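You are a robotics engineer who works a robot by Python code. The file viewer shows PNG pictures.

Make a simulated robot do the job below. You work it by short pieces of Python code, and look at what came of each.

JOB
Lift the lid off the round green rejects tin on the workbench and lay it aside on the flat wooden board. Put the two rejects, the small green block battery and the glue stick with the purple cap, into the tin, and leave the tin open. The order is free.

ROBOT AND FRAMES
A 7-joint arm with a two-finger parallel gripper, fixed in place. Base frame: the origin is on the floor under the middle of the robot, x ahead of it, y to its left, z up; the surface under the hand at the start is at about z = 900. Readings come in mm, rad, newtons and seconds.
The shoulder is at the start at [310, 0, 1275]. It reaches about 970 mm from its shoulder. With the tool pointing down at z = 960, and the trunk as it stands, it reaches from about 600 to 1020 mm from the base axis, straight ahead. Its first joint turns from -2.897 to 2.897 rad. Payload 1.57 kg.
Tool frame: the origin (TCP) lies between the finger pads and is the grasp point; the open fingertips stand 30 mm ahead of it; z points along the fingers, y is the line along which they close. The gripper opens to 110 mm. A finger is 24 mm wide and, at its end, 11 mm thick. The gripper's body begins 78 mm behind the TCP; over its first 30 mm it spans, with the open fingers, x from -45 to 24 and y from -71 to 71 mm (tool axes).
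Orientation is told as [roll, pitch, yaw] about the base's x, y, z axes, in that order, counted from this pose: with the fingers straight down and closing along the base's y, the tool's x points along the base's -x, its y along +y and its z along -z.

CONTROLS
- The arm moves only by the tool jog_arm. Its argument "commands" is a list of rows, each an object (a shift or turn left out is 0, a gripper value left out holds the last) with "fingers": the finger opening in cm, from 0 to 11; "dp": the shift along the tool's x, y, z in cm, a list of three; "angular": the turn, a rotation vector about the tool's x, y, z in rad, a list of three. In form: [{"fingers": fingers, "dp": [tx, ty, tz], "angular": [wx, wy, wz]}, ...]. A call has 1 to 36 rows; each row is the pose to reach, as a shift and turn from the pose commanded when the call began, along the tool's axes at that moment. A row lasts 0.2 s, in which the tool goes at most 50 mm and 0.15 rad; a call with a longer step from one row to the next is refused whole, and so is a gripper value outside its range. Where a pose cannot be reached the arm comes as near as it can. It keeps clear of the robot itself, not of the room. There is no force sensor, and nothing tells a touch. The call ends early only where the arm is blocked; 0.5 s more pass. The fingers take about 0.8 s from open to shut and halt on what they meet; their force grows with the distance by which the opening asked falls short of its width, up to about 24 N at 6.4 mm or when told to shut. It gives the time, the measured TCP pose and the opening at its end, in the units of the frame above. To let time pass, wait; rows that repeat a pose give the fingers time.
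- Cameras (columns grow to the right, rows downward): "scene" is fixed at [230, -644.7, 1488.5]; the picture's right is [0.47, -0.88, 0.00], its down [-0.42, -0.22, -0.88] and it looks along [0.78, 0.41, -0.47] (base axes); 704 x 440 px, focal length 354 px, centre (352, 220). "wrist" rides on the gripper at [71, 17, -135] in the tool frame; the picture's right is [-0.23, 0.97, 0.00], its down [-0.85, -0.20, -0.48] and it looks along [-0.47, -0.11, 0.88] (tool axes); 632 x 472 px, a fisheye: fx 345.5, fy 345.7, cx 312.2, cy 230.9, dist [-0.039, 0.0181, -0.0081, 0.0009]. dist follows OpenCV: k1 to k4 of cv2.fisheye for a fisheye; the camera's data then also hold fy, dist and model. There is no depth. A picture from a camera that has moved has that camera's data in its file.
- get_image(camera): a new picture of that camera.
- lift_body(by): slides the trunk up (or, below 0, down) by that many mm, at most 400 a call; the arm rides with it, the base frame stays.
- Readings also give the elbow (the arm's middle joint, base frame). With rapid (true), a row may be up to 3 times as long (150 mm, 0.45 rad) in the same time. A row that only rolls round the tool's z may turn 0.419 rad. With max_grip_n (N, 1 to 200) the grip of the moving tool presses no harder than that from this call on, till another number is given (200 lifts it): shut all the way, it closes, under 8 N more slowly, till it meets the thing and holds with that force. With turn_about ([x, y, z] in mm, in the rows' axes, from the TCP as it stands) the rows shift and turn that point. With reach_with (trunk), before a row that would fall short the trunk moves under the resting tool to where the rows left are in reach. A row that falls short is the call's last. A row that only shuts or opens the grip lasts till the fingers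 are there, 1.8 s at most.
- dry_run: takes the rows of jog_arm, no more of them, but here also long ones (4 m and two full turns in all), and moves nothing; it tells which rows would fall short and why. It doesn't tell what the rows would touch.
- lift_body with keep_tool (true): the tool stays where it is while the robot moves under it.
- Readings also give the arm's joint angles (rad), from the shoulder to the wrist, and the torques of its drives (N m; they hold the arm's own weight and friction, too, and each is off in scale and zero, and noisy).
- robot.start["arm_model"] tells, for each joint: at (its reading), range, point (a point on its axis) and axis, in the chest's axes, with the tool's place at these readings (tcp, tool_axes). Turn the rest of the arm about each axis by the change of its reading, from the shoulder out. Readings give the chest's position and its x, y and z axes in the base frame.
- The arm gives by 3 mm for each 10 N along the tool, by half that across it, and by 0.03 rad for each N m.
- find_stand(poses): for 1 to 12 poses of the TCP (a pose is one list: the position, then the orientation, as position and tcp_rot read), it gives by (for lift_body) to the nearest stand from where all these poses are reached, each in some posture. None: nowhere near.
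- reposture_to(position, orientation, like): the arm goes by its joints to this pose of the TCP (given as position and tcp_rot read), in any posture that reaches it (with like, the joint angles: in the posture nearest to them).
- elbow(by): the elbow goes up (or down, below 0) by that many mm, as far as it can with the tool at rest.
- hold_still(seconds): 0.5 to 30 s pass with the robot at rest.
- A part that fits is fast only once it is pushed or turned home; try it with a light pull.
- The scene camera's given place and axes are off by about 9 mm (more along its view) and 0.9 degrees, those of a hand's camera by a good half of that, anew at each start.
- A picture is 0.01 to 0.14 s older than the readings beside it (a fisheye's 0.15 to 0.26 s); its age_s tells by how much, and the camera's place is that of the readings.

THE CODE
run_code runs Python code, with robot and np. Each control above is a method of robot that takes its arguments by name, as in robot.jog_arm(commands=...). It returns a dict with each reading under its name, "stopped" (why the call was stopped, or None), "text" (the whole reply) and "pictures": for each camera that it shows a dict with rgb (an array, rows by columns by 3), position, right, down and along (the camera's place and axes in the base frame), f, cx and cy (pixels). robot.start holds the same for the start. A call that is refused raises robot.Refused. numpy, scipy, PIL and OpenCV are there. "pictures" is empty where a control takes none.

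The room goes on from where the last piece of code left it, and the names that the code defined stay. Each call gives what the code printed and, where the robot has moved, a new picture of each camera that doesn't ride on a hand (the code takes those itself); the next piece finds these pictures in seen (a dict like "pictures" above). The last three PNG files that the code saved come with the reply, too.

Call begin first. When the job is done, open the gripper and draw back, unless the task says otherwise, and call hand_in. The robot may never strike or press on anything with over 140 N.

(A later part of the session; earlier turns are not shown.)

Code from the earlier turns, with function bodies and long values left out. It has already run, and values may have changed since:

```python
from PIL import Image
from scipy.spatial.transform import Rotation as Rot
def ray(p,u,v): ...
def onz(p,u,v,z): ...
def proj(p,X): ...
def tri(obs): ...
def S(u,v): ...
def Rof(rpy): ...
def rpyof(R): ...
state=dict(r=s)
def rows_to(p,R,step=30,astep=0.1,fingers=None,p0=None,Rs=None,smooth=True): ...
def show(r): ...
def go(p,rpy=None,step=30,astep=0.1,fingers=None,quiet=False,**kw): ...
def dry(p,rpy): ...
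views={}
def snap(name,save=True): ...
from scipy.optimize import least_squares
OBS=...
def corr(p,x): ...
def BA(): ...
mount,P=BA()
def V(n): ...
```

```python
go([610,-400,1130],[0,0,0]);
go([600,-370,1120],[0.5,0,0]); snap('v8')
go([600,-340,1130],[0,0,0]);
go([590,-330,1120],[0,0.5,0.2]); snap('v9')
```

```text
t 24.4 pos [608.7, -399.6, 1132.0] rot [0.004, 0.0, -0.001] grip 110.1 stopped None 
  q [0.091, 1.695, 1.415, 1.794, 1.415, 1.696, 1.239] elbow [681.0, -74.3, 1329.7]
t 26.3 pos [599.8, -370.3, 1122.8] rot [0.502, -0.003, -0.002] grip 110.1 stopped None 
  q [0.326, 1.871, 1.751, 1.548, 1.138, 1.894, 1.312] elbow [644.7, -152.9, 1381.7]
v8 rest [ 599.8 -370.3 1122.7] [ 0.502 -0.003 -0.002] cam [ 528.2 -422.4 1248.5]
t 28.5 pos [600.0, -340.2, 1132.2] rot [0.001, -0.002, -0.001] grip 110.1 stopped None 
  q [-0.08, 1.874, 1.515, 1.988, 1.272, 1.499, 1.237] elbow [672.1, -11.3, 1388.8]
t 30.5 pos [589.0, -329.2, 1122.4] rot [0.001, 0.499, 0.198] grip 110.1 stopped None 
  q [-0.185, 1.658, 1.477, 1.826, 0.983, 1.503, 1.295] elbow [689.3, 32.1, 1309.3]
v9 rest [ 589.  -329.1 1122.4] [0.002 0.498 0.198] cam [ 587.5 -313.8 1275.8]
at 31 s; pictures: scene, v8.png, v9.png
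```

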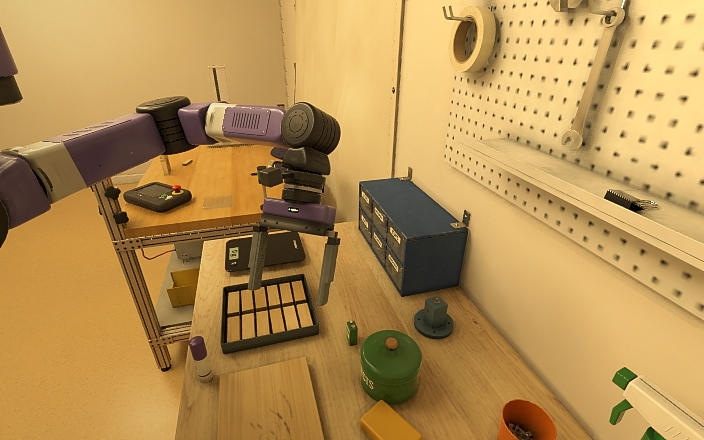

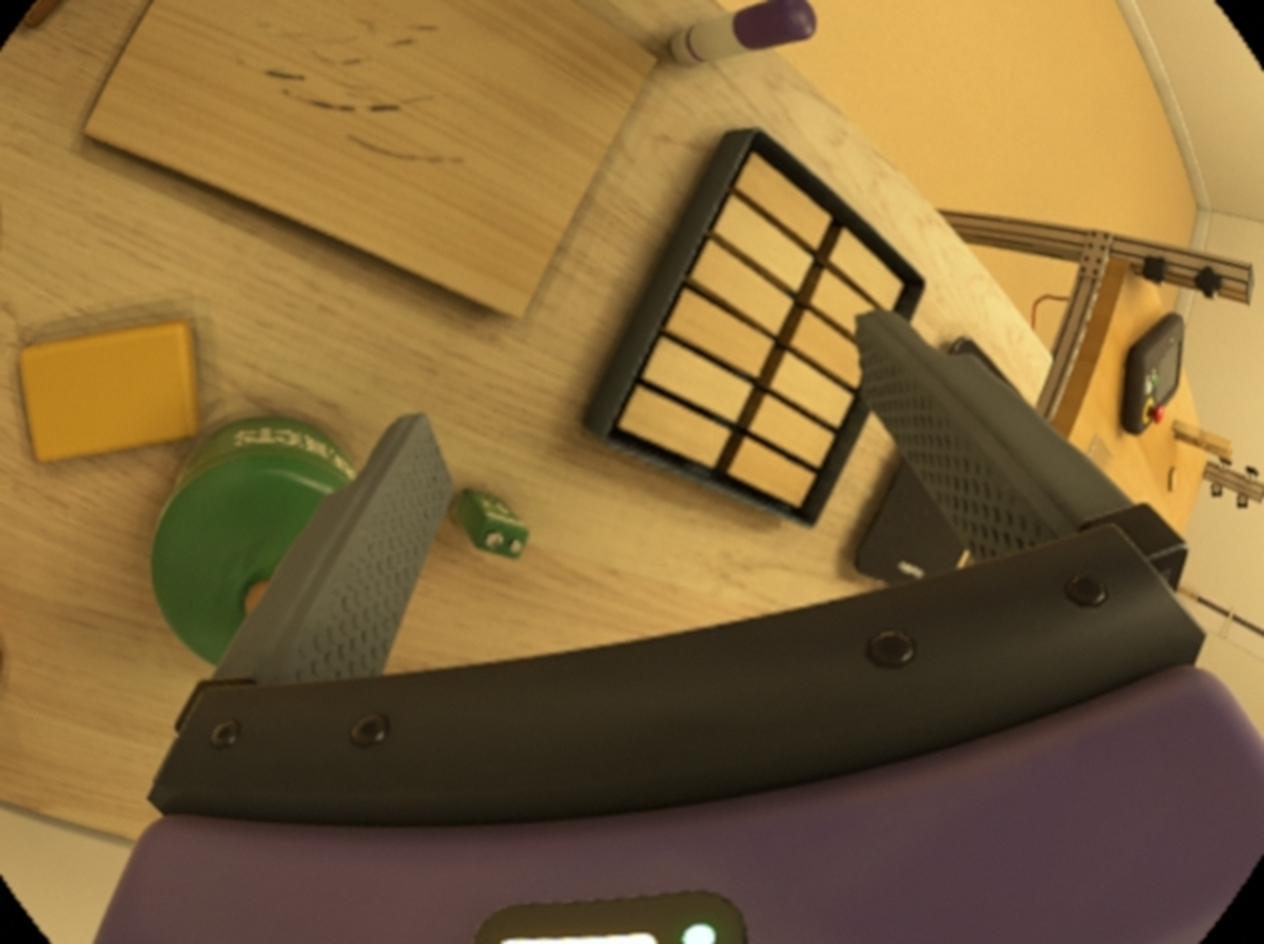

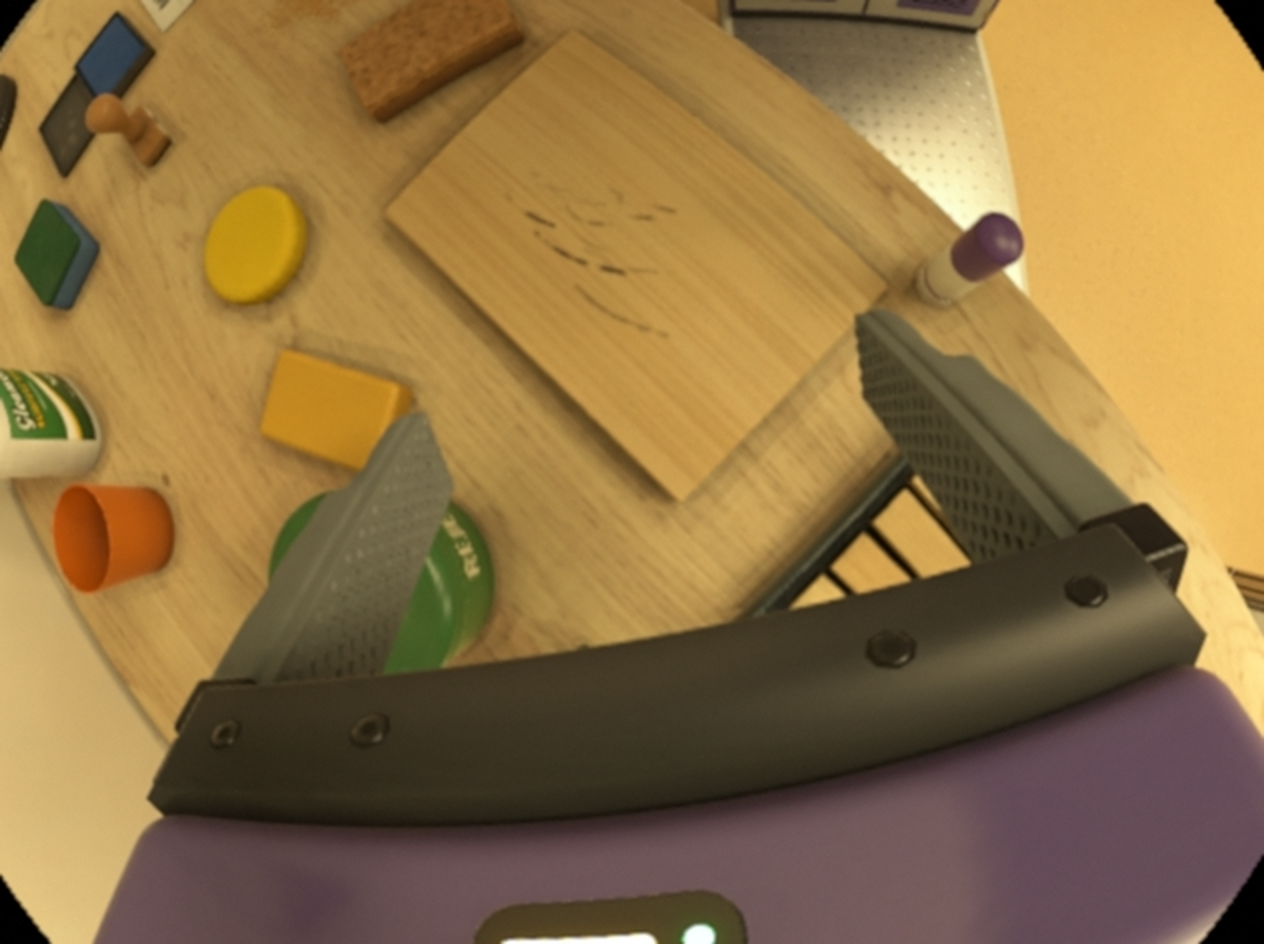

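```python
add={'knob':dict(v7=(591,317)),'c1':dict(v8=(520,317),v9=(680,500)),'c2':dict(v8=(657,58),v9=(887,285)),'c3':dict(v8=(86,131),v9=(386,213)),
'fix':dict(v7=(753,438)),'knot':dict(v7=(264,342),v9=(165,480)),'knot2':dict(v7=(680,427)),'bat':dict(v7=(849,160),v8=(505,541)),
's1':dict(v8=(384,108),v9=(613,269)),'s2':dict(v8=(285,76),v9=(540,219)),'hole1':dict(v7=(693,348)),'hole2':dict(v7=(766,331))}
for k in add: OBS[k].update(add[k])
OBS['c4']=dict(v6=(197,20),v9=(574,31))
OBS['gcap']=dict(w0=(2*(220+1133/4),2*230/4),v3=(838,22),v5=(1144,362),v8=(795,20),v9=(997,238))
mount,P=BA()
def crop(n,X,half=40,Z=8):
    p=V(n);u,v=proj(p,X)[0];x0,y0=int(u-half),int(v-half)
    return Image.fromarray(p['rgb']).crop((x0,y0,x0+2*half,y0+2*half)).resize((2*half*Z,2*half*Z),Image.BICUBIC),x0,y0
from PIL import ImageDraw
def overlay(ns,X,curves,half=40,Z=6,name='ov.png',cols=3):
    W=2*half*Z;out=Image.new('RGB',(W*min(cols,len(ns)),W*((len(ns)+cols-1)//cols)))
    for i,n in enumerate(ns):
        im,x0,y0=crop(n,X,half,Z);d=ImageDraw.Draw(im)
        for c in curves:
            uv=(proj(V(n),c)-[x0,y0])*Z
            d.line([tuple(q) for q in uv],fill=(0,255,255),width=1)
        d.text((5,5),n,fill=(255,255,255))
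        out.paste(im,((i%cols)*W,(i//cols)*W))
    out.save(name)
def circ(x,y,z,r):
    t=np.linspace(0,2*np.pi,60);return np.stack([x+r*np.cos(t),y+r*np.sin(t),z+0*t],1)
k=P['knob'];zt=P['knot'][2]
overlay(['v1','v2','v4','v5','v6','v7'],k-[0,0,35],[circ(k[0],k[1],k[2],10),circ(k[0],k[1],k[2]-28,55),circ(k[0],k[1],zt,53)],half=85,Z=3,name='ov1.png')
g=P['gcap']
overlay(['w0','v3','v5','v8','v9','v1'],g-[0,0,40],[circ(g[0],g[1],g[2],10),circ(g[0],g[1],zt,10)],half=45,Z=6,name='ov2.png')
# fingers
p=V('v9');R=Rof(p['rot'])
for y in(-55,55):
    for x in (-12,0,12): print(x,y,proj(p,p['tcp']+R@[x,y,30])*2)
```

```text
mount [-2.7251e+00 -5.7430e-01  7.0799e+00 -7.0000e-04 -1.0400e-02  5.5000e-03] [0.9952 1.18   1.4106 0.0025 0.0023 0.0028] rms 0.4897192851052683
knob [ 656.9 -482.8  997.8] [ 657.5 -488.   994.7] [0.9 0.9 1.8]
c1 [ 609.8 -324.9  922.2] [ 611.5 -330.9  917.5] [0.9 0.9 2. ]
c2 [ 495.8 -212.9  922.2] [ 499.9 -219.6  919.8] [1.1 1.3 2.4]
c3 [ 443.7 -496.9  917.8] [ 443.5 -499.8  916.9] [1.1 1.2 2.5]
fix [ 836.3 -511.8  970.5] [ 835.7 -518.2  968.8] [2.2 1.4 2.5]
knot [ 602.2 -688.7  902.4] [ 601.7 -691.3  901.7] [1.1 1.9 2.4]
knot2 [ 888.9 -591.1  903.8] [ 888.3 -598.4  901.9] [2.9 1.9 3.2]
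bat [ 707.5 -375.6  947.4] [ 707.2 -381.9  945.4] [1.1 0.9 2. ]
s1 [ 489.  -359.8  922.6] [ 491.2 -364.4  919.5] [0.9 0.8 2.1]
s2 [ 457.3 -400.9  919.7] [ 459.8 -404.1  919.4] [0.9 0.9 2.1]
hole1 [ 806.7 -522.4  912.3] [ 805.  -528.3  911. ] [1.8 1.3 2.5]
hole2 [ 828.6 -480.1  912.1] [ 826.3 -486.9  910.5] [2.  1.3 2.6]
c4 [ 296.5 -392.1  872. ] [ 322.3 -389.8  904.8] [13.2  3.3 18.4]
gcap [ 490.2 -176.2  994.1] [ 494.3 -183.7  991. ] [1.2 1.5 2.3]
-12 -55 [[462.75557423 487.97633202]]
0 -55 [[447.65138967 450.35206868]]
12 -55 [[432.22669405 410.76488424]]
-12 55 [[863.18875152 403.04990619]]
0 55 [[858.95155812 361.0233775 ]]
12 55 [[853.78737368 316.87327368]]
at 31 s; pictures: ov1.png, ov2.png
```

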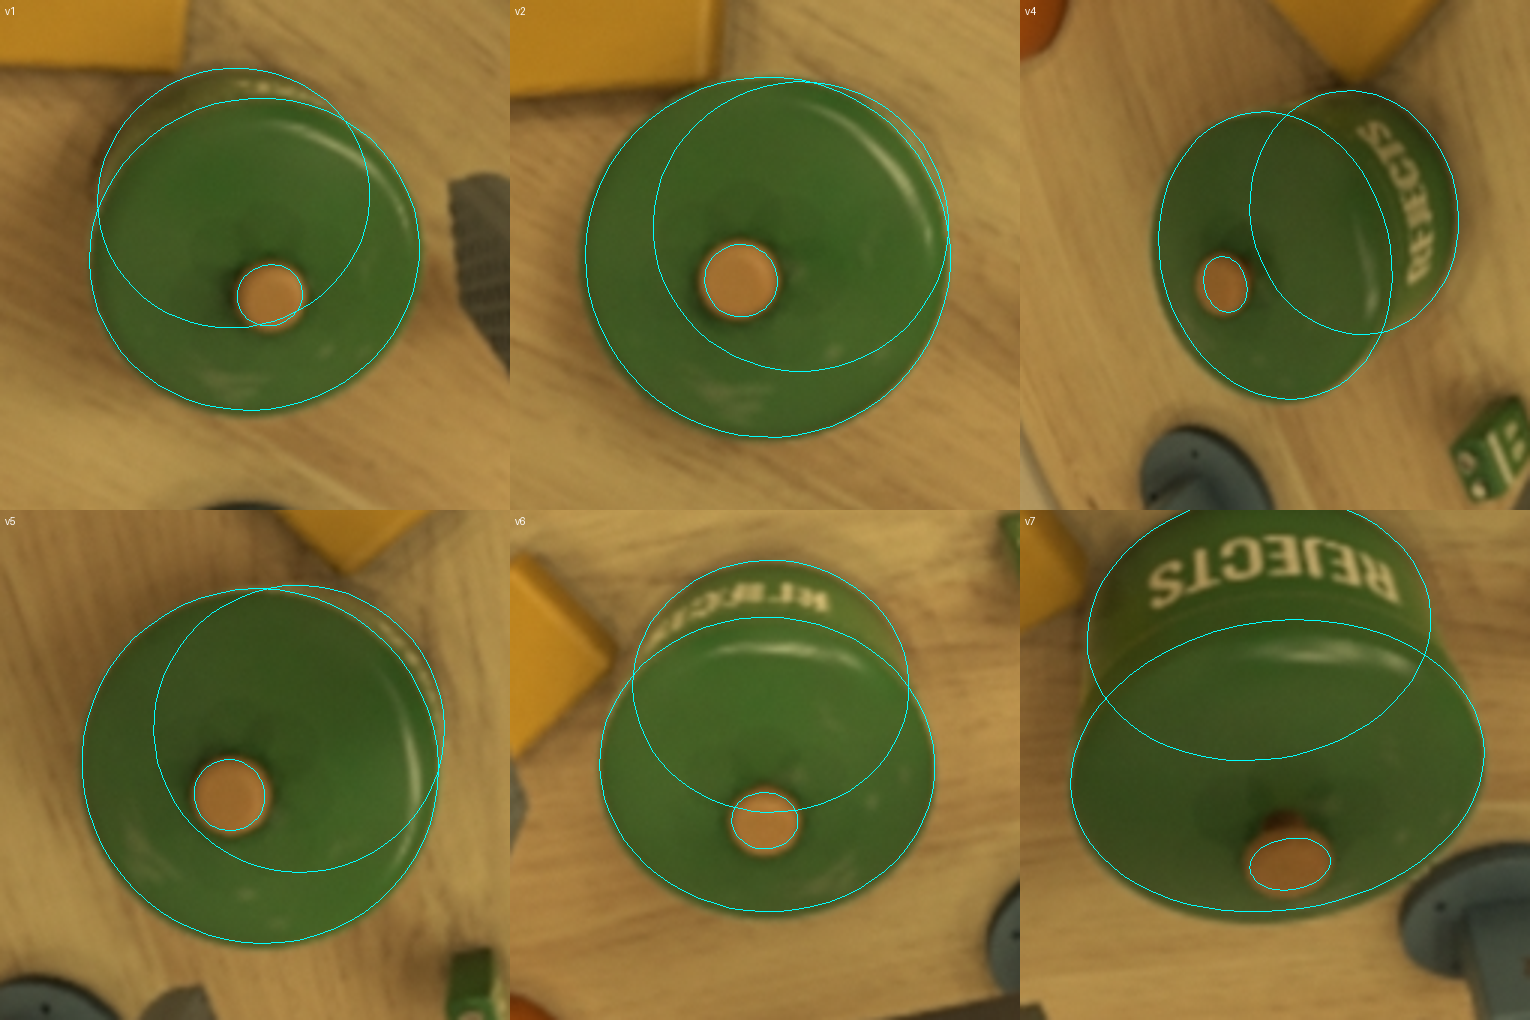

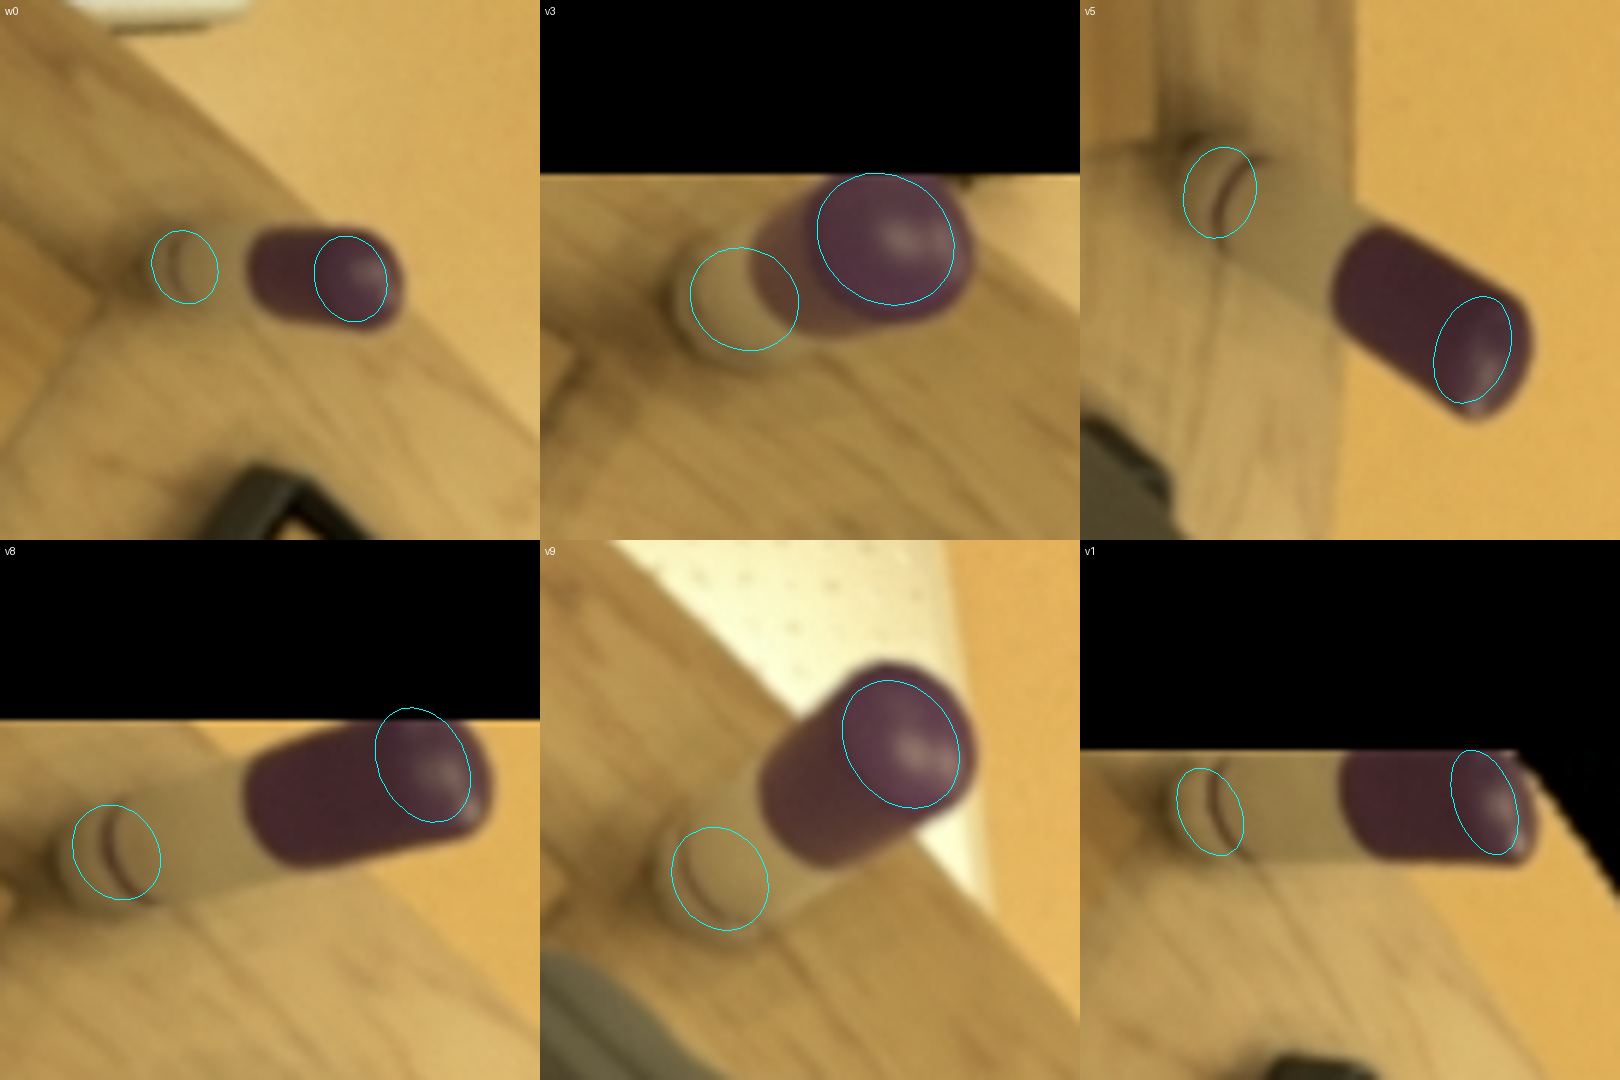

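```python
del OBS['c4']
go([610,-400,1130],[0,0,0],quiet=True)
go([657.5,-488,1070],[0,0,0],fingers=5.0); snap('k1')
k=P['knob']
overlay(['k1','v7','v6','v4','v1','v5'],k-[0,0,8],[circ(k[0],k[1],k[2],11.5),circ(k[0],k[1],980,7),circ(k[0],k[1],972,7)],half=32,Z=8,name='ov1.png')
for p in ([465,-367,1060],[465,-367,970]): dry(p,[0,0,0])
```

```text
t 34.6 pos [655.4, -487.3, 1070.2] rot [0.004, -0.001, -0.002] grip 50.2 stopped None 
  q [0.302, 1.738, 1.676, 1.403, 1.386, 1.499, 1.454] elbow [657.4, -149.0, 1332.8]
k1 rest [ 655.4 -487.2 1070.5] [ 0.002 -0.003  0.   ] cam [ 585.  -473.3 1207.3]
[465, -367, 1060] [0, 0, 0] every row is in reach
[465, -367, 970] [0, 0, 0] every row is in reach
at 35 s; pictures: scene, k1.png, ov1.png
```

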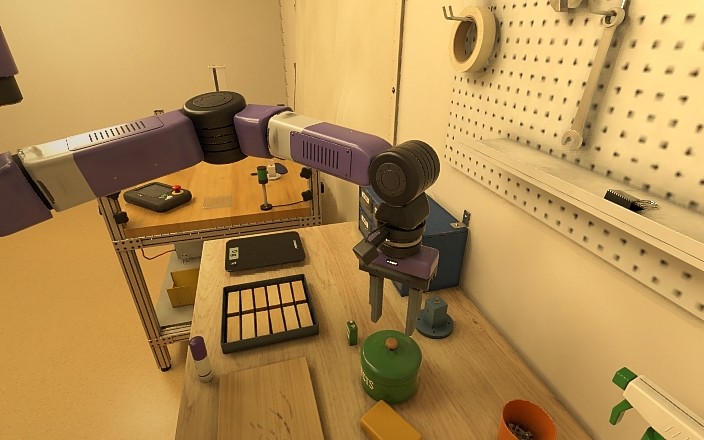

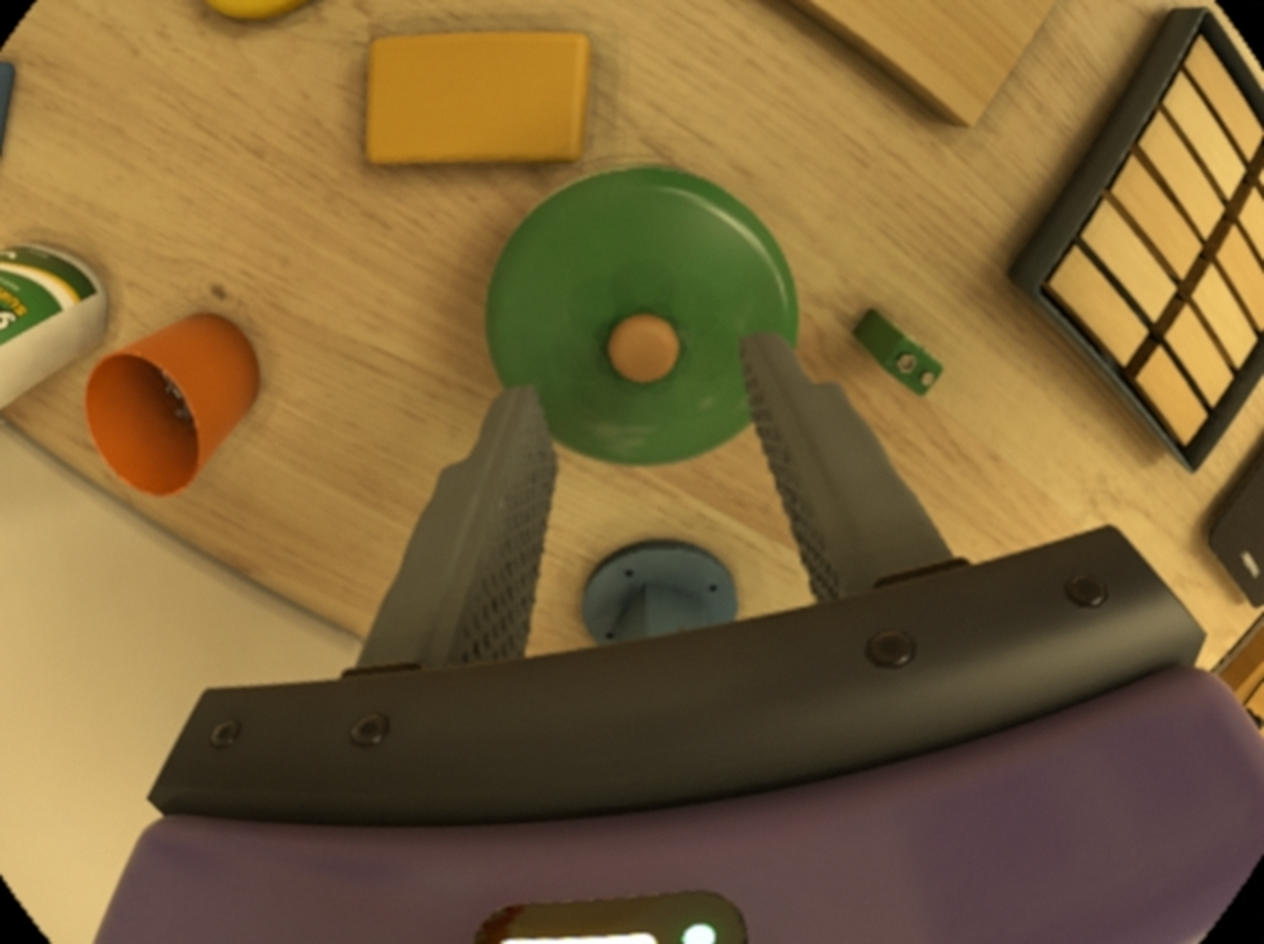

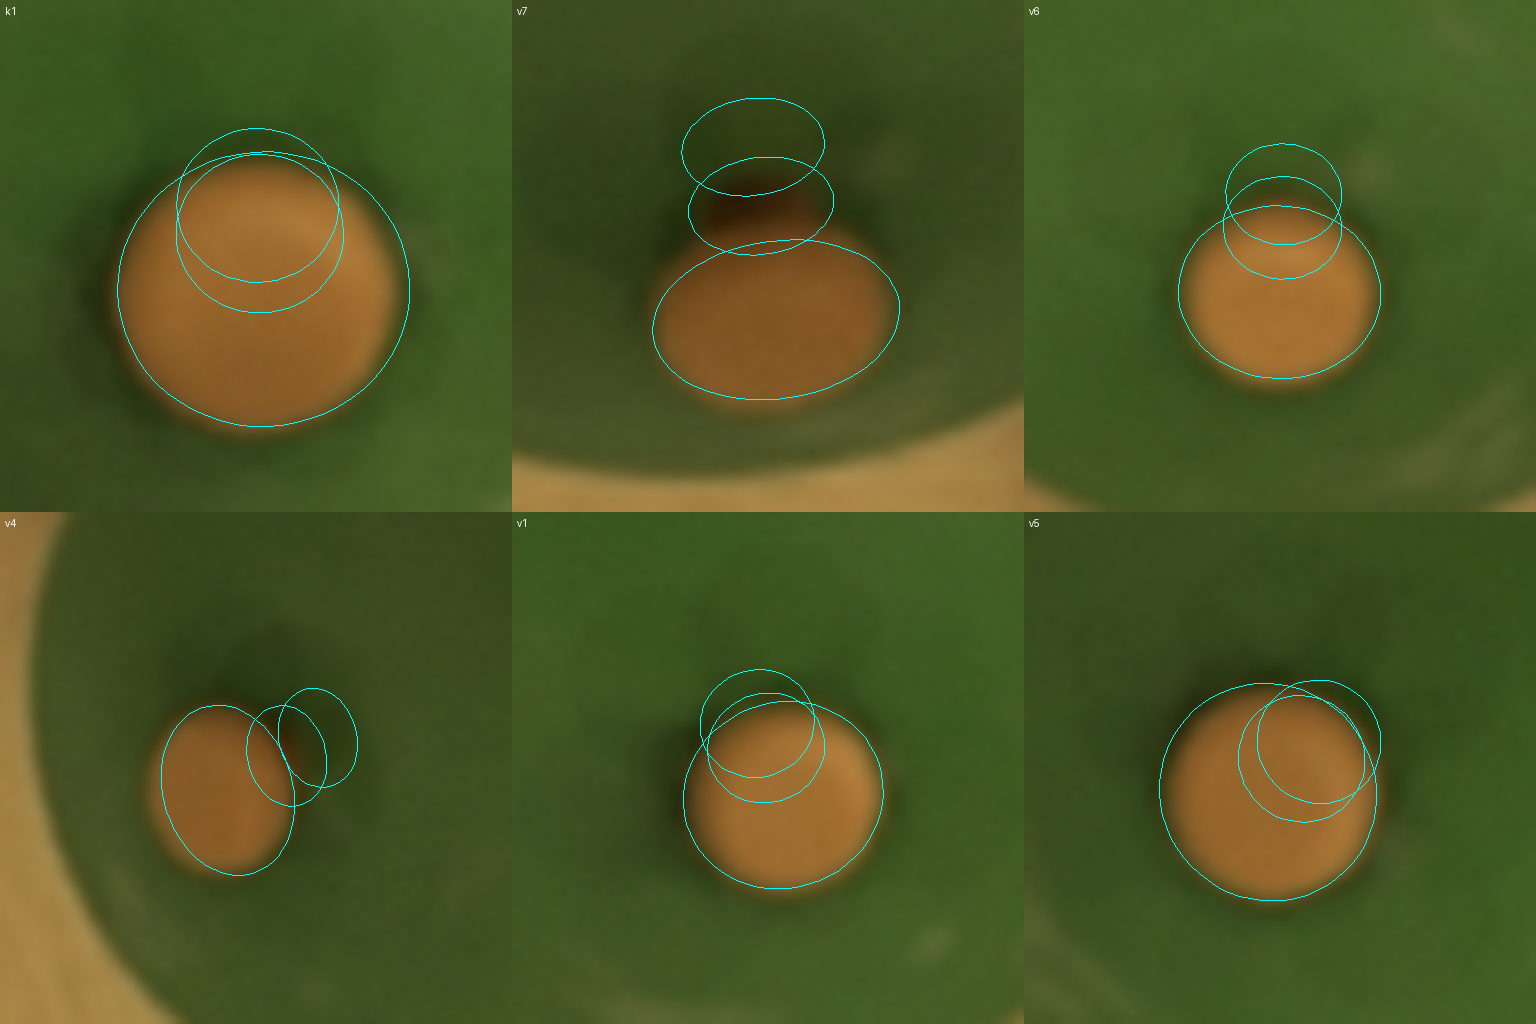

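```python
go([658.5,-488.5,1030],[0,0,0],step=12)
go([658.5,-488.5,1013.5],[0,0,0],step=6); snap('k2')
def sc_crop(X,half=60,Z=7,name='sc.png'):
    p=robot.get_image(camera='scene')['pictures']['scene'];u,v=proj(p,X)[0];x0,y0=int(u-half),int(v-half)
    Image.fromarray(p['rgb']).crop((x0,y0,x0+2*half,y0+2*half)).resize((2*half*Z,2*half*Z),Image.LANCZOS).save(name);return p
sc_crop([658,-488,990]);
```

```text
t 36.7 pos [658.4, -488.3, 1030.9] rot [0.002, -0.003, 0.0] grip 50.2 stopped None 
  q [0.302, 1.686, 1.716, 1.408, 1.431, 1.449, 1.45] elbow [660.4, -151.8, 1312.3]
t 38.1 pos [657.5, -485.9, 1014.9] rot [0.002, -0.003, 0.0] grip 50.2 stopped None 
  q [0.302, 1.665, 1.733, 1.412, 1.452, 1.428, 1.445] elbow [662.5, -148.6, 1302.1]
k2 rest [ 657.5 -485.9 1014.9] [ 0.002 -0.003  0.   ] cam [ 587.5 -471.  1149.3]
at 39 s; pictures: scene, k2.png, sc.png
```

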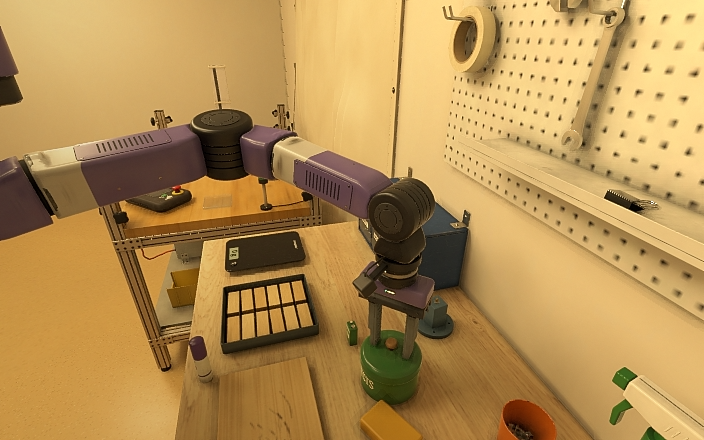

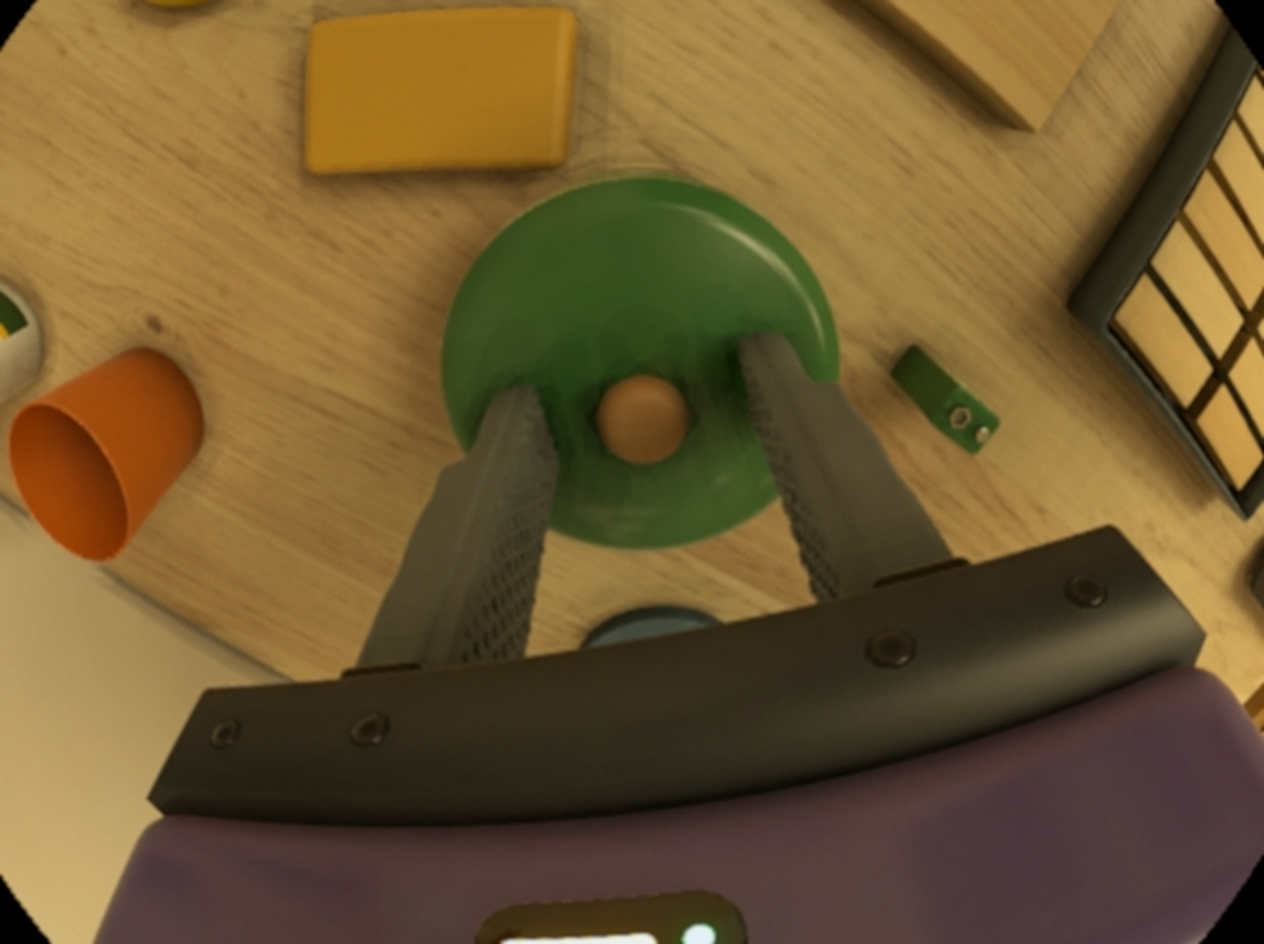

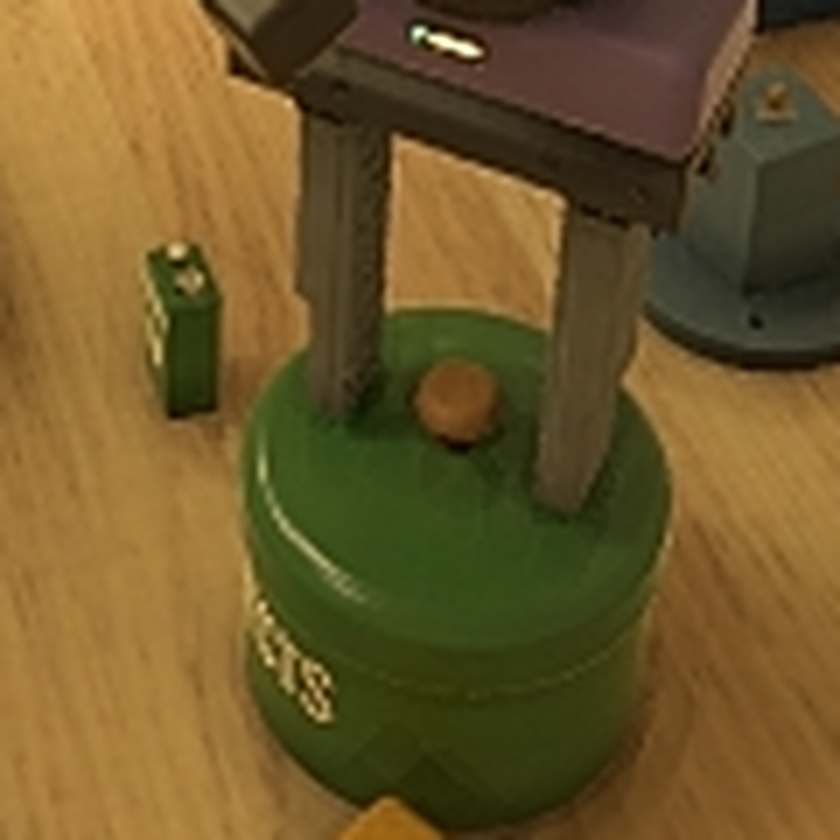

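```python
print(onz(V('k2'),643/2,419/2,994.7), views['k2']['tcp'])
go([658.5,-489.5,1013.5],[0,0,0],step=6)
def grip(cm,n=3,**kw):
    r=robot.jog_arm(commands=[dict(fingers=cm)]*n,**kw);state['r']=r;show(r);return r
grip(2.8)
grip(0,max_grip_n=20)
snap('k3')
go([658.5,-489.5,1022],[0,0,0],step=3); snap('k4'); print(state['r']['joint torques'])
sc_crop([658,-488,990]);
```

```text
[ 657.76382633 -487.21766401  994.7       ] [ 657.5 -485.9 1014.9]
t 39.1 pos [658.1, -489.0, 1015.1] rot [0.002, -0.003, -0.002] grip 50.2 stopped None 
  q [0.307, 1.665, 1.731, 1.403, 1.45, 1.429, 1.449] elbow [658.6, -151.2, 1300.8]
t 40.1 pos [658.3, -488.7, 1014.6] rot [0.002, -0.001, -0.002] grip 28.3 stopped None 
  q [0.307, 1.663, 1.731, 1.403, 1.45, 1.429, 1.449] elbow [658.6, -151.2, 1300.8]
t 41.3 pos [658.4, -488.9, 1015.0] rot [0.004, 0.0, -0.002] grip 19.3 stopped None 
  q [0.309, 1.665, 1.731, 1.398, 1.447, 1.431, 1.452] elbow [658.6, -151.2, 1300.8]
k3 rest [ 658.5 -488.9 1015. ] [ 0.004  0.    -0.002] cam [ 588.1 -473.4 1150.7]
t 43.1 pos [657.9, -488.9, 1024.0] rot [0.004, 0.0, -0.002] grip 19.3 stopped None 
  q [0.307, 1.676, 1.723, 1.401, 1.438, 1.443, 1.45] elbow [659.5, -151.2, 1307.3]
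k4 rest [ 658.  -488.9 1024. ] [ 0.004  0.    -0.002] cam [ 587.3 -474.2 1159.3]
[0.01, 20.66, -10.15, 0.24, -0.18, 0.04, 0.12]
at 44 s; pictures: scene, k3.png, k4.png, sc.png
```

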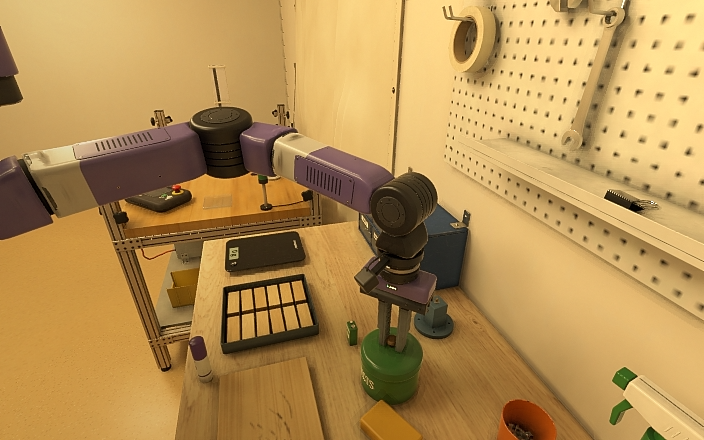

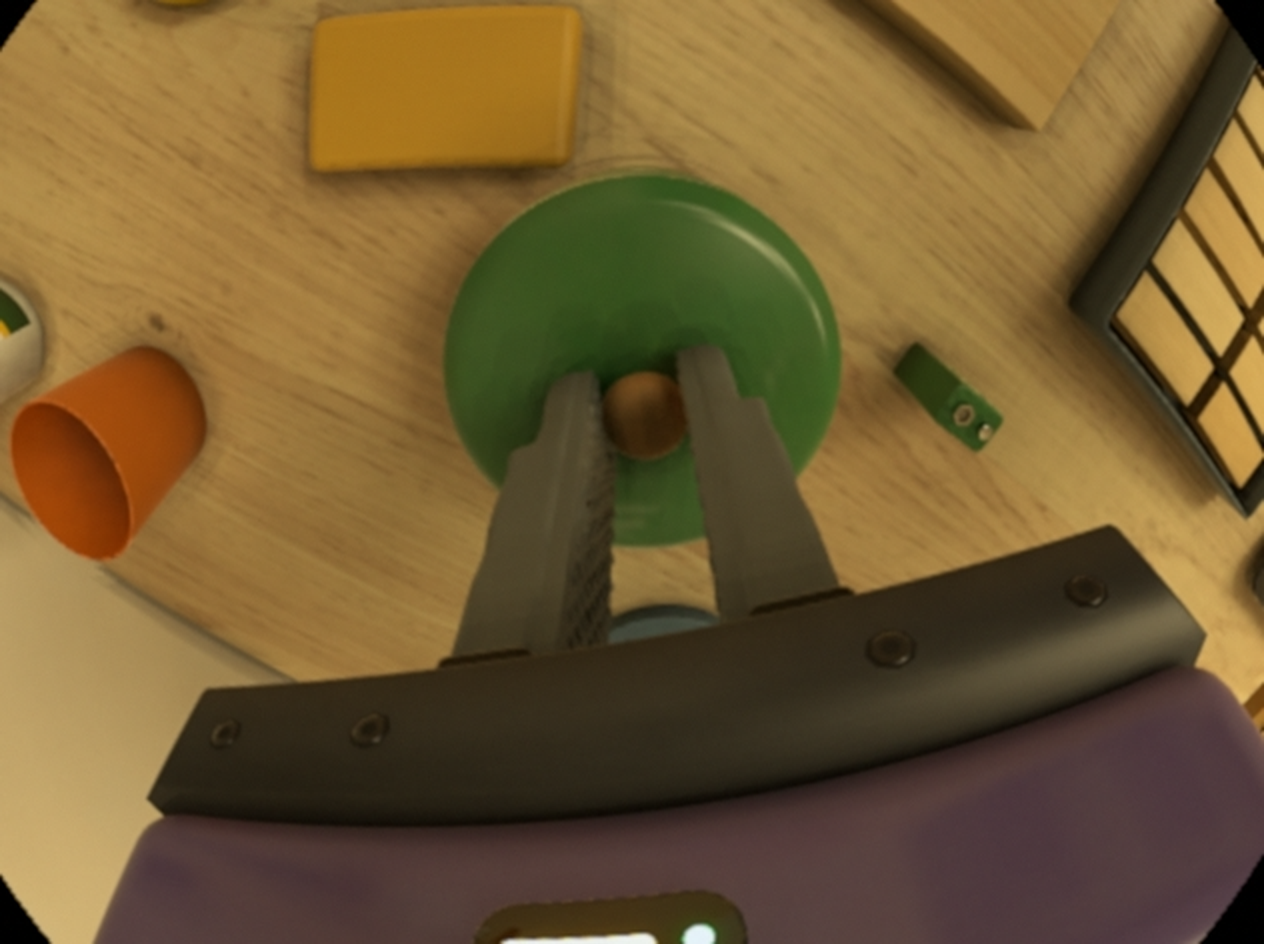

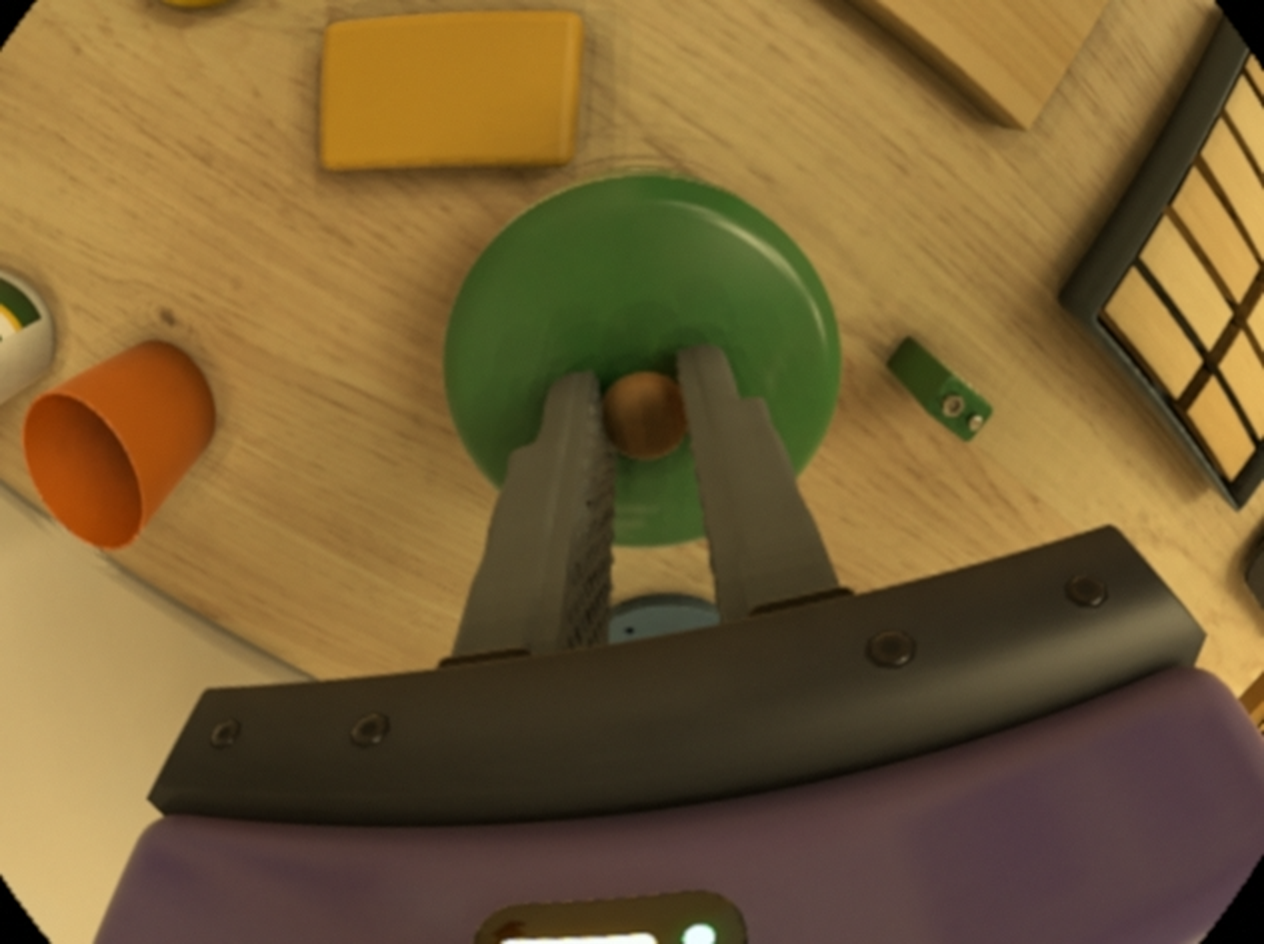

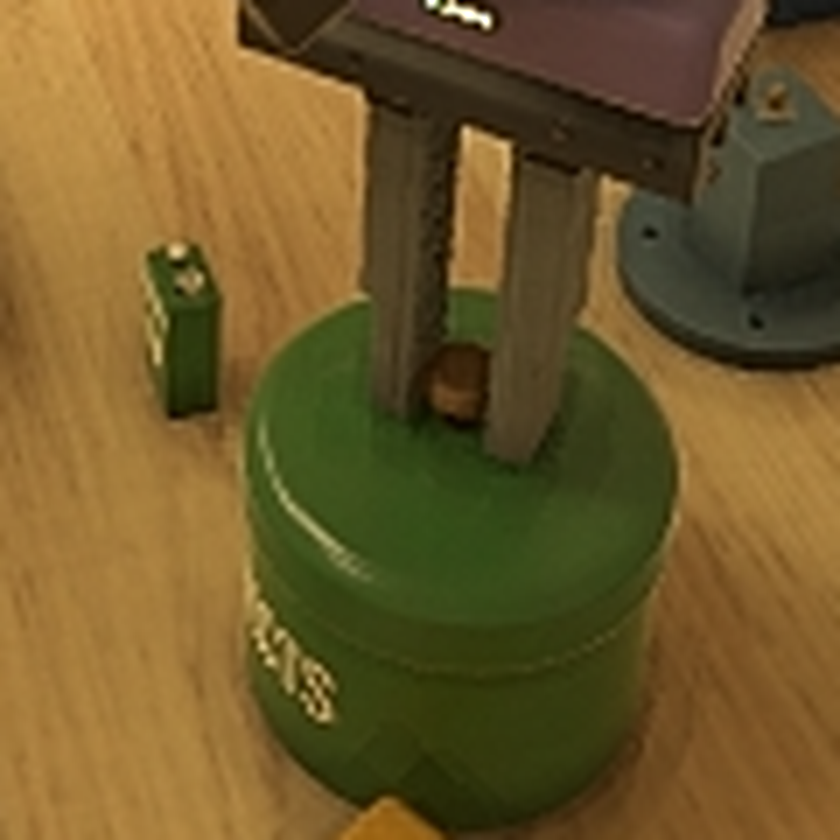

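```python
go([658.5,-489.5,1045],[0,0,0],step=5)
go([658.5,-489.5,1095],[0,0,0],step=12); snap('k5')
pl=sc_crop([658,-488,1010],half=70,Z=7);
```

```text
t 45.5 pos [659.0, -490.0, 1046.4] rot [0.004, 0.0, 0.0] grip 19.3 stopped None 
  q [0.307, 1.705, 1.7, 1.395, 1.412, 1.471, 1.457] elbow [660.0, -153.2, 1317.1]
t 47.2 pos [658.2, -489.3, 1095.5] rot [0.004, 0.0, -0.002] grip 19.3 stopped None 
  q [0.304, 1.77, 1.651, 1.381, 1.358, 1.534, 1.47] elbow [654.1, -147.7, 1345.3]
k5 rest [ 658.4 -489.2 1095.3] [ 0.004  0.    -0.002] cam [ 587.4 -473.3 1230.7]
at 48 s; pictures: scene, k5.png, sc.png
```

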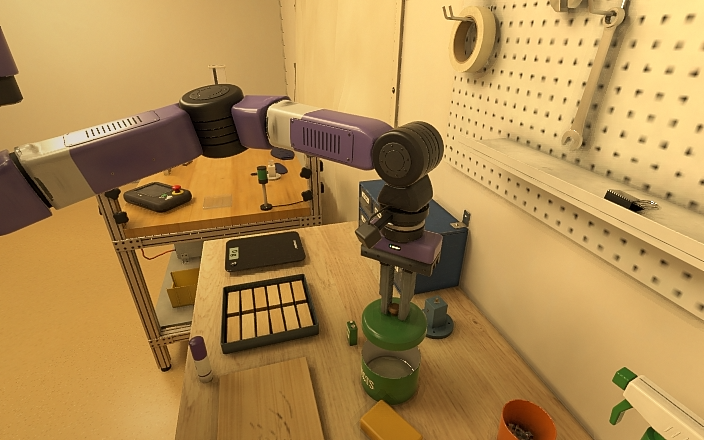

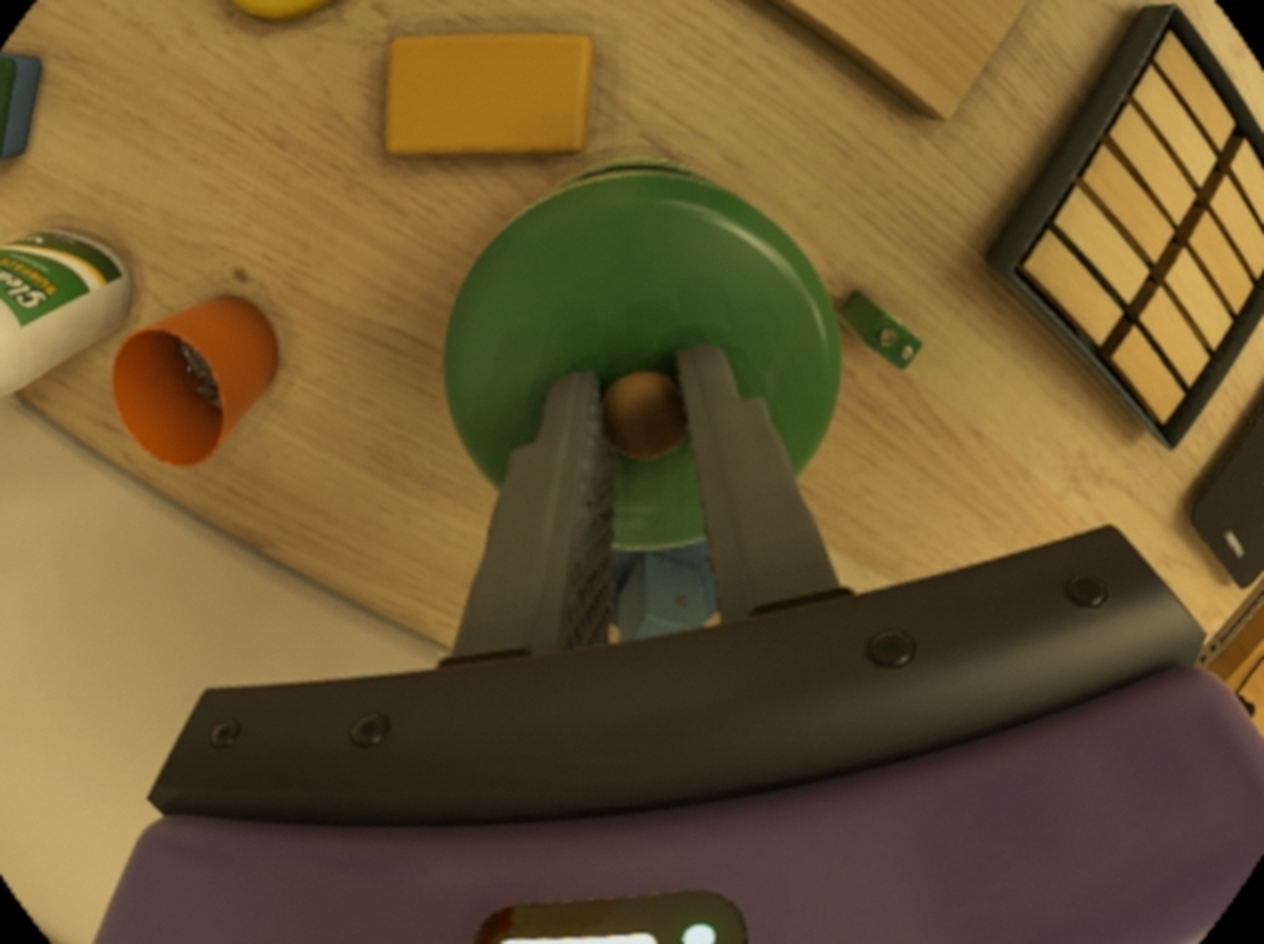

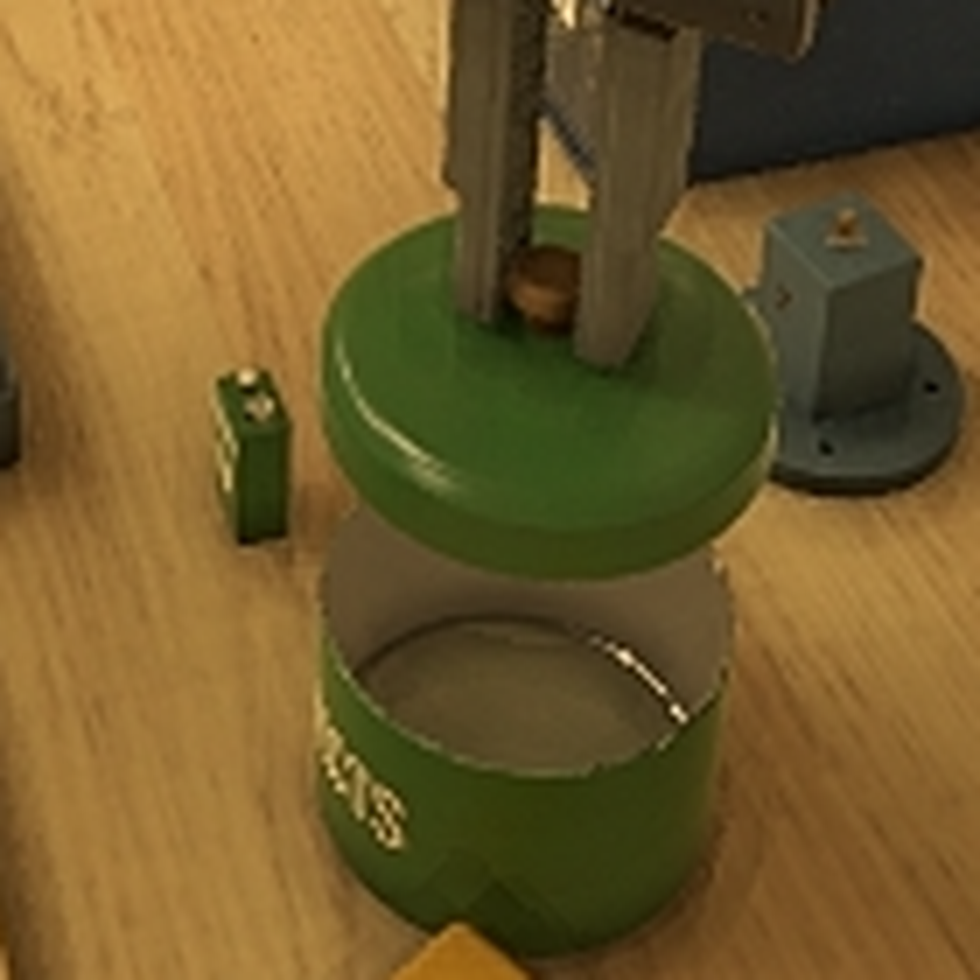

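```python
go([470,-362,1085],[0,0,0],step=18); snap('l1')
k=P['knob']
def arc(x,y,z,r,a0,a1):
    t=np.linspace(a0,a1,30);return np.stack([x+r*np.cos(t),y+r*np.sin(t),z+0*t],1)
cs=[arc(k[0],k[1],z,55,a,a+0.12) for z in (945,950,955,960) for a in (1.6,2.2,2.8,3.4)]
overlay(['v7','v4'],k-[25,-15,45],cs,half=60,Z=7,name='ov1.png')
sc_crop([470,-362,990],half=70,Z=7);
```

```text
t 51.0 pos [470.2, -360.5, 1085.6] rot [0.002, -0.001, -0.002] grip 19.3 stopped None 
  q [0.141, 1.854, 1.592, 2.196, 1.349, 1.393, 0.829] elbow [667.9, -88.5, 1381.0]
l1 rest [ 470.4 -360.8 1085.6] [ 0.004  0.    -0.002] cam [ 399.4 -345.7 1220.7]
at 52 s; pictures: scene, l1.png, ov1.png, sc.png
```

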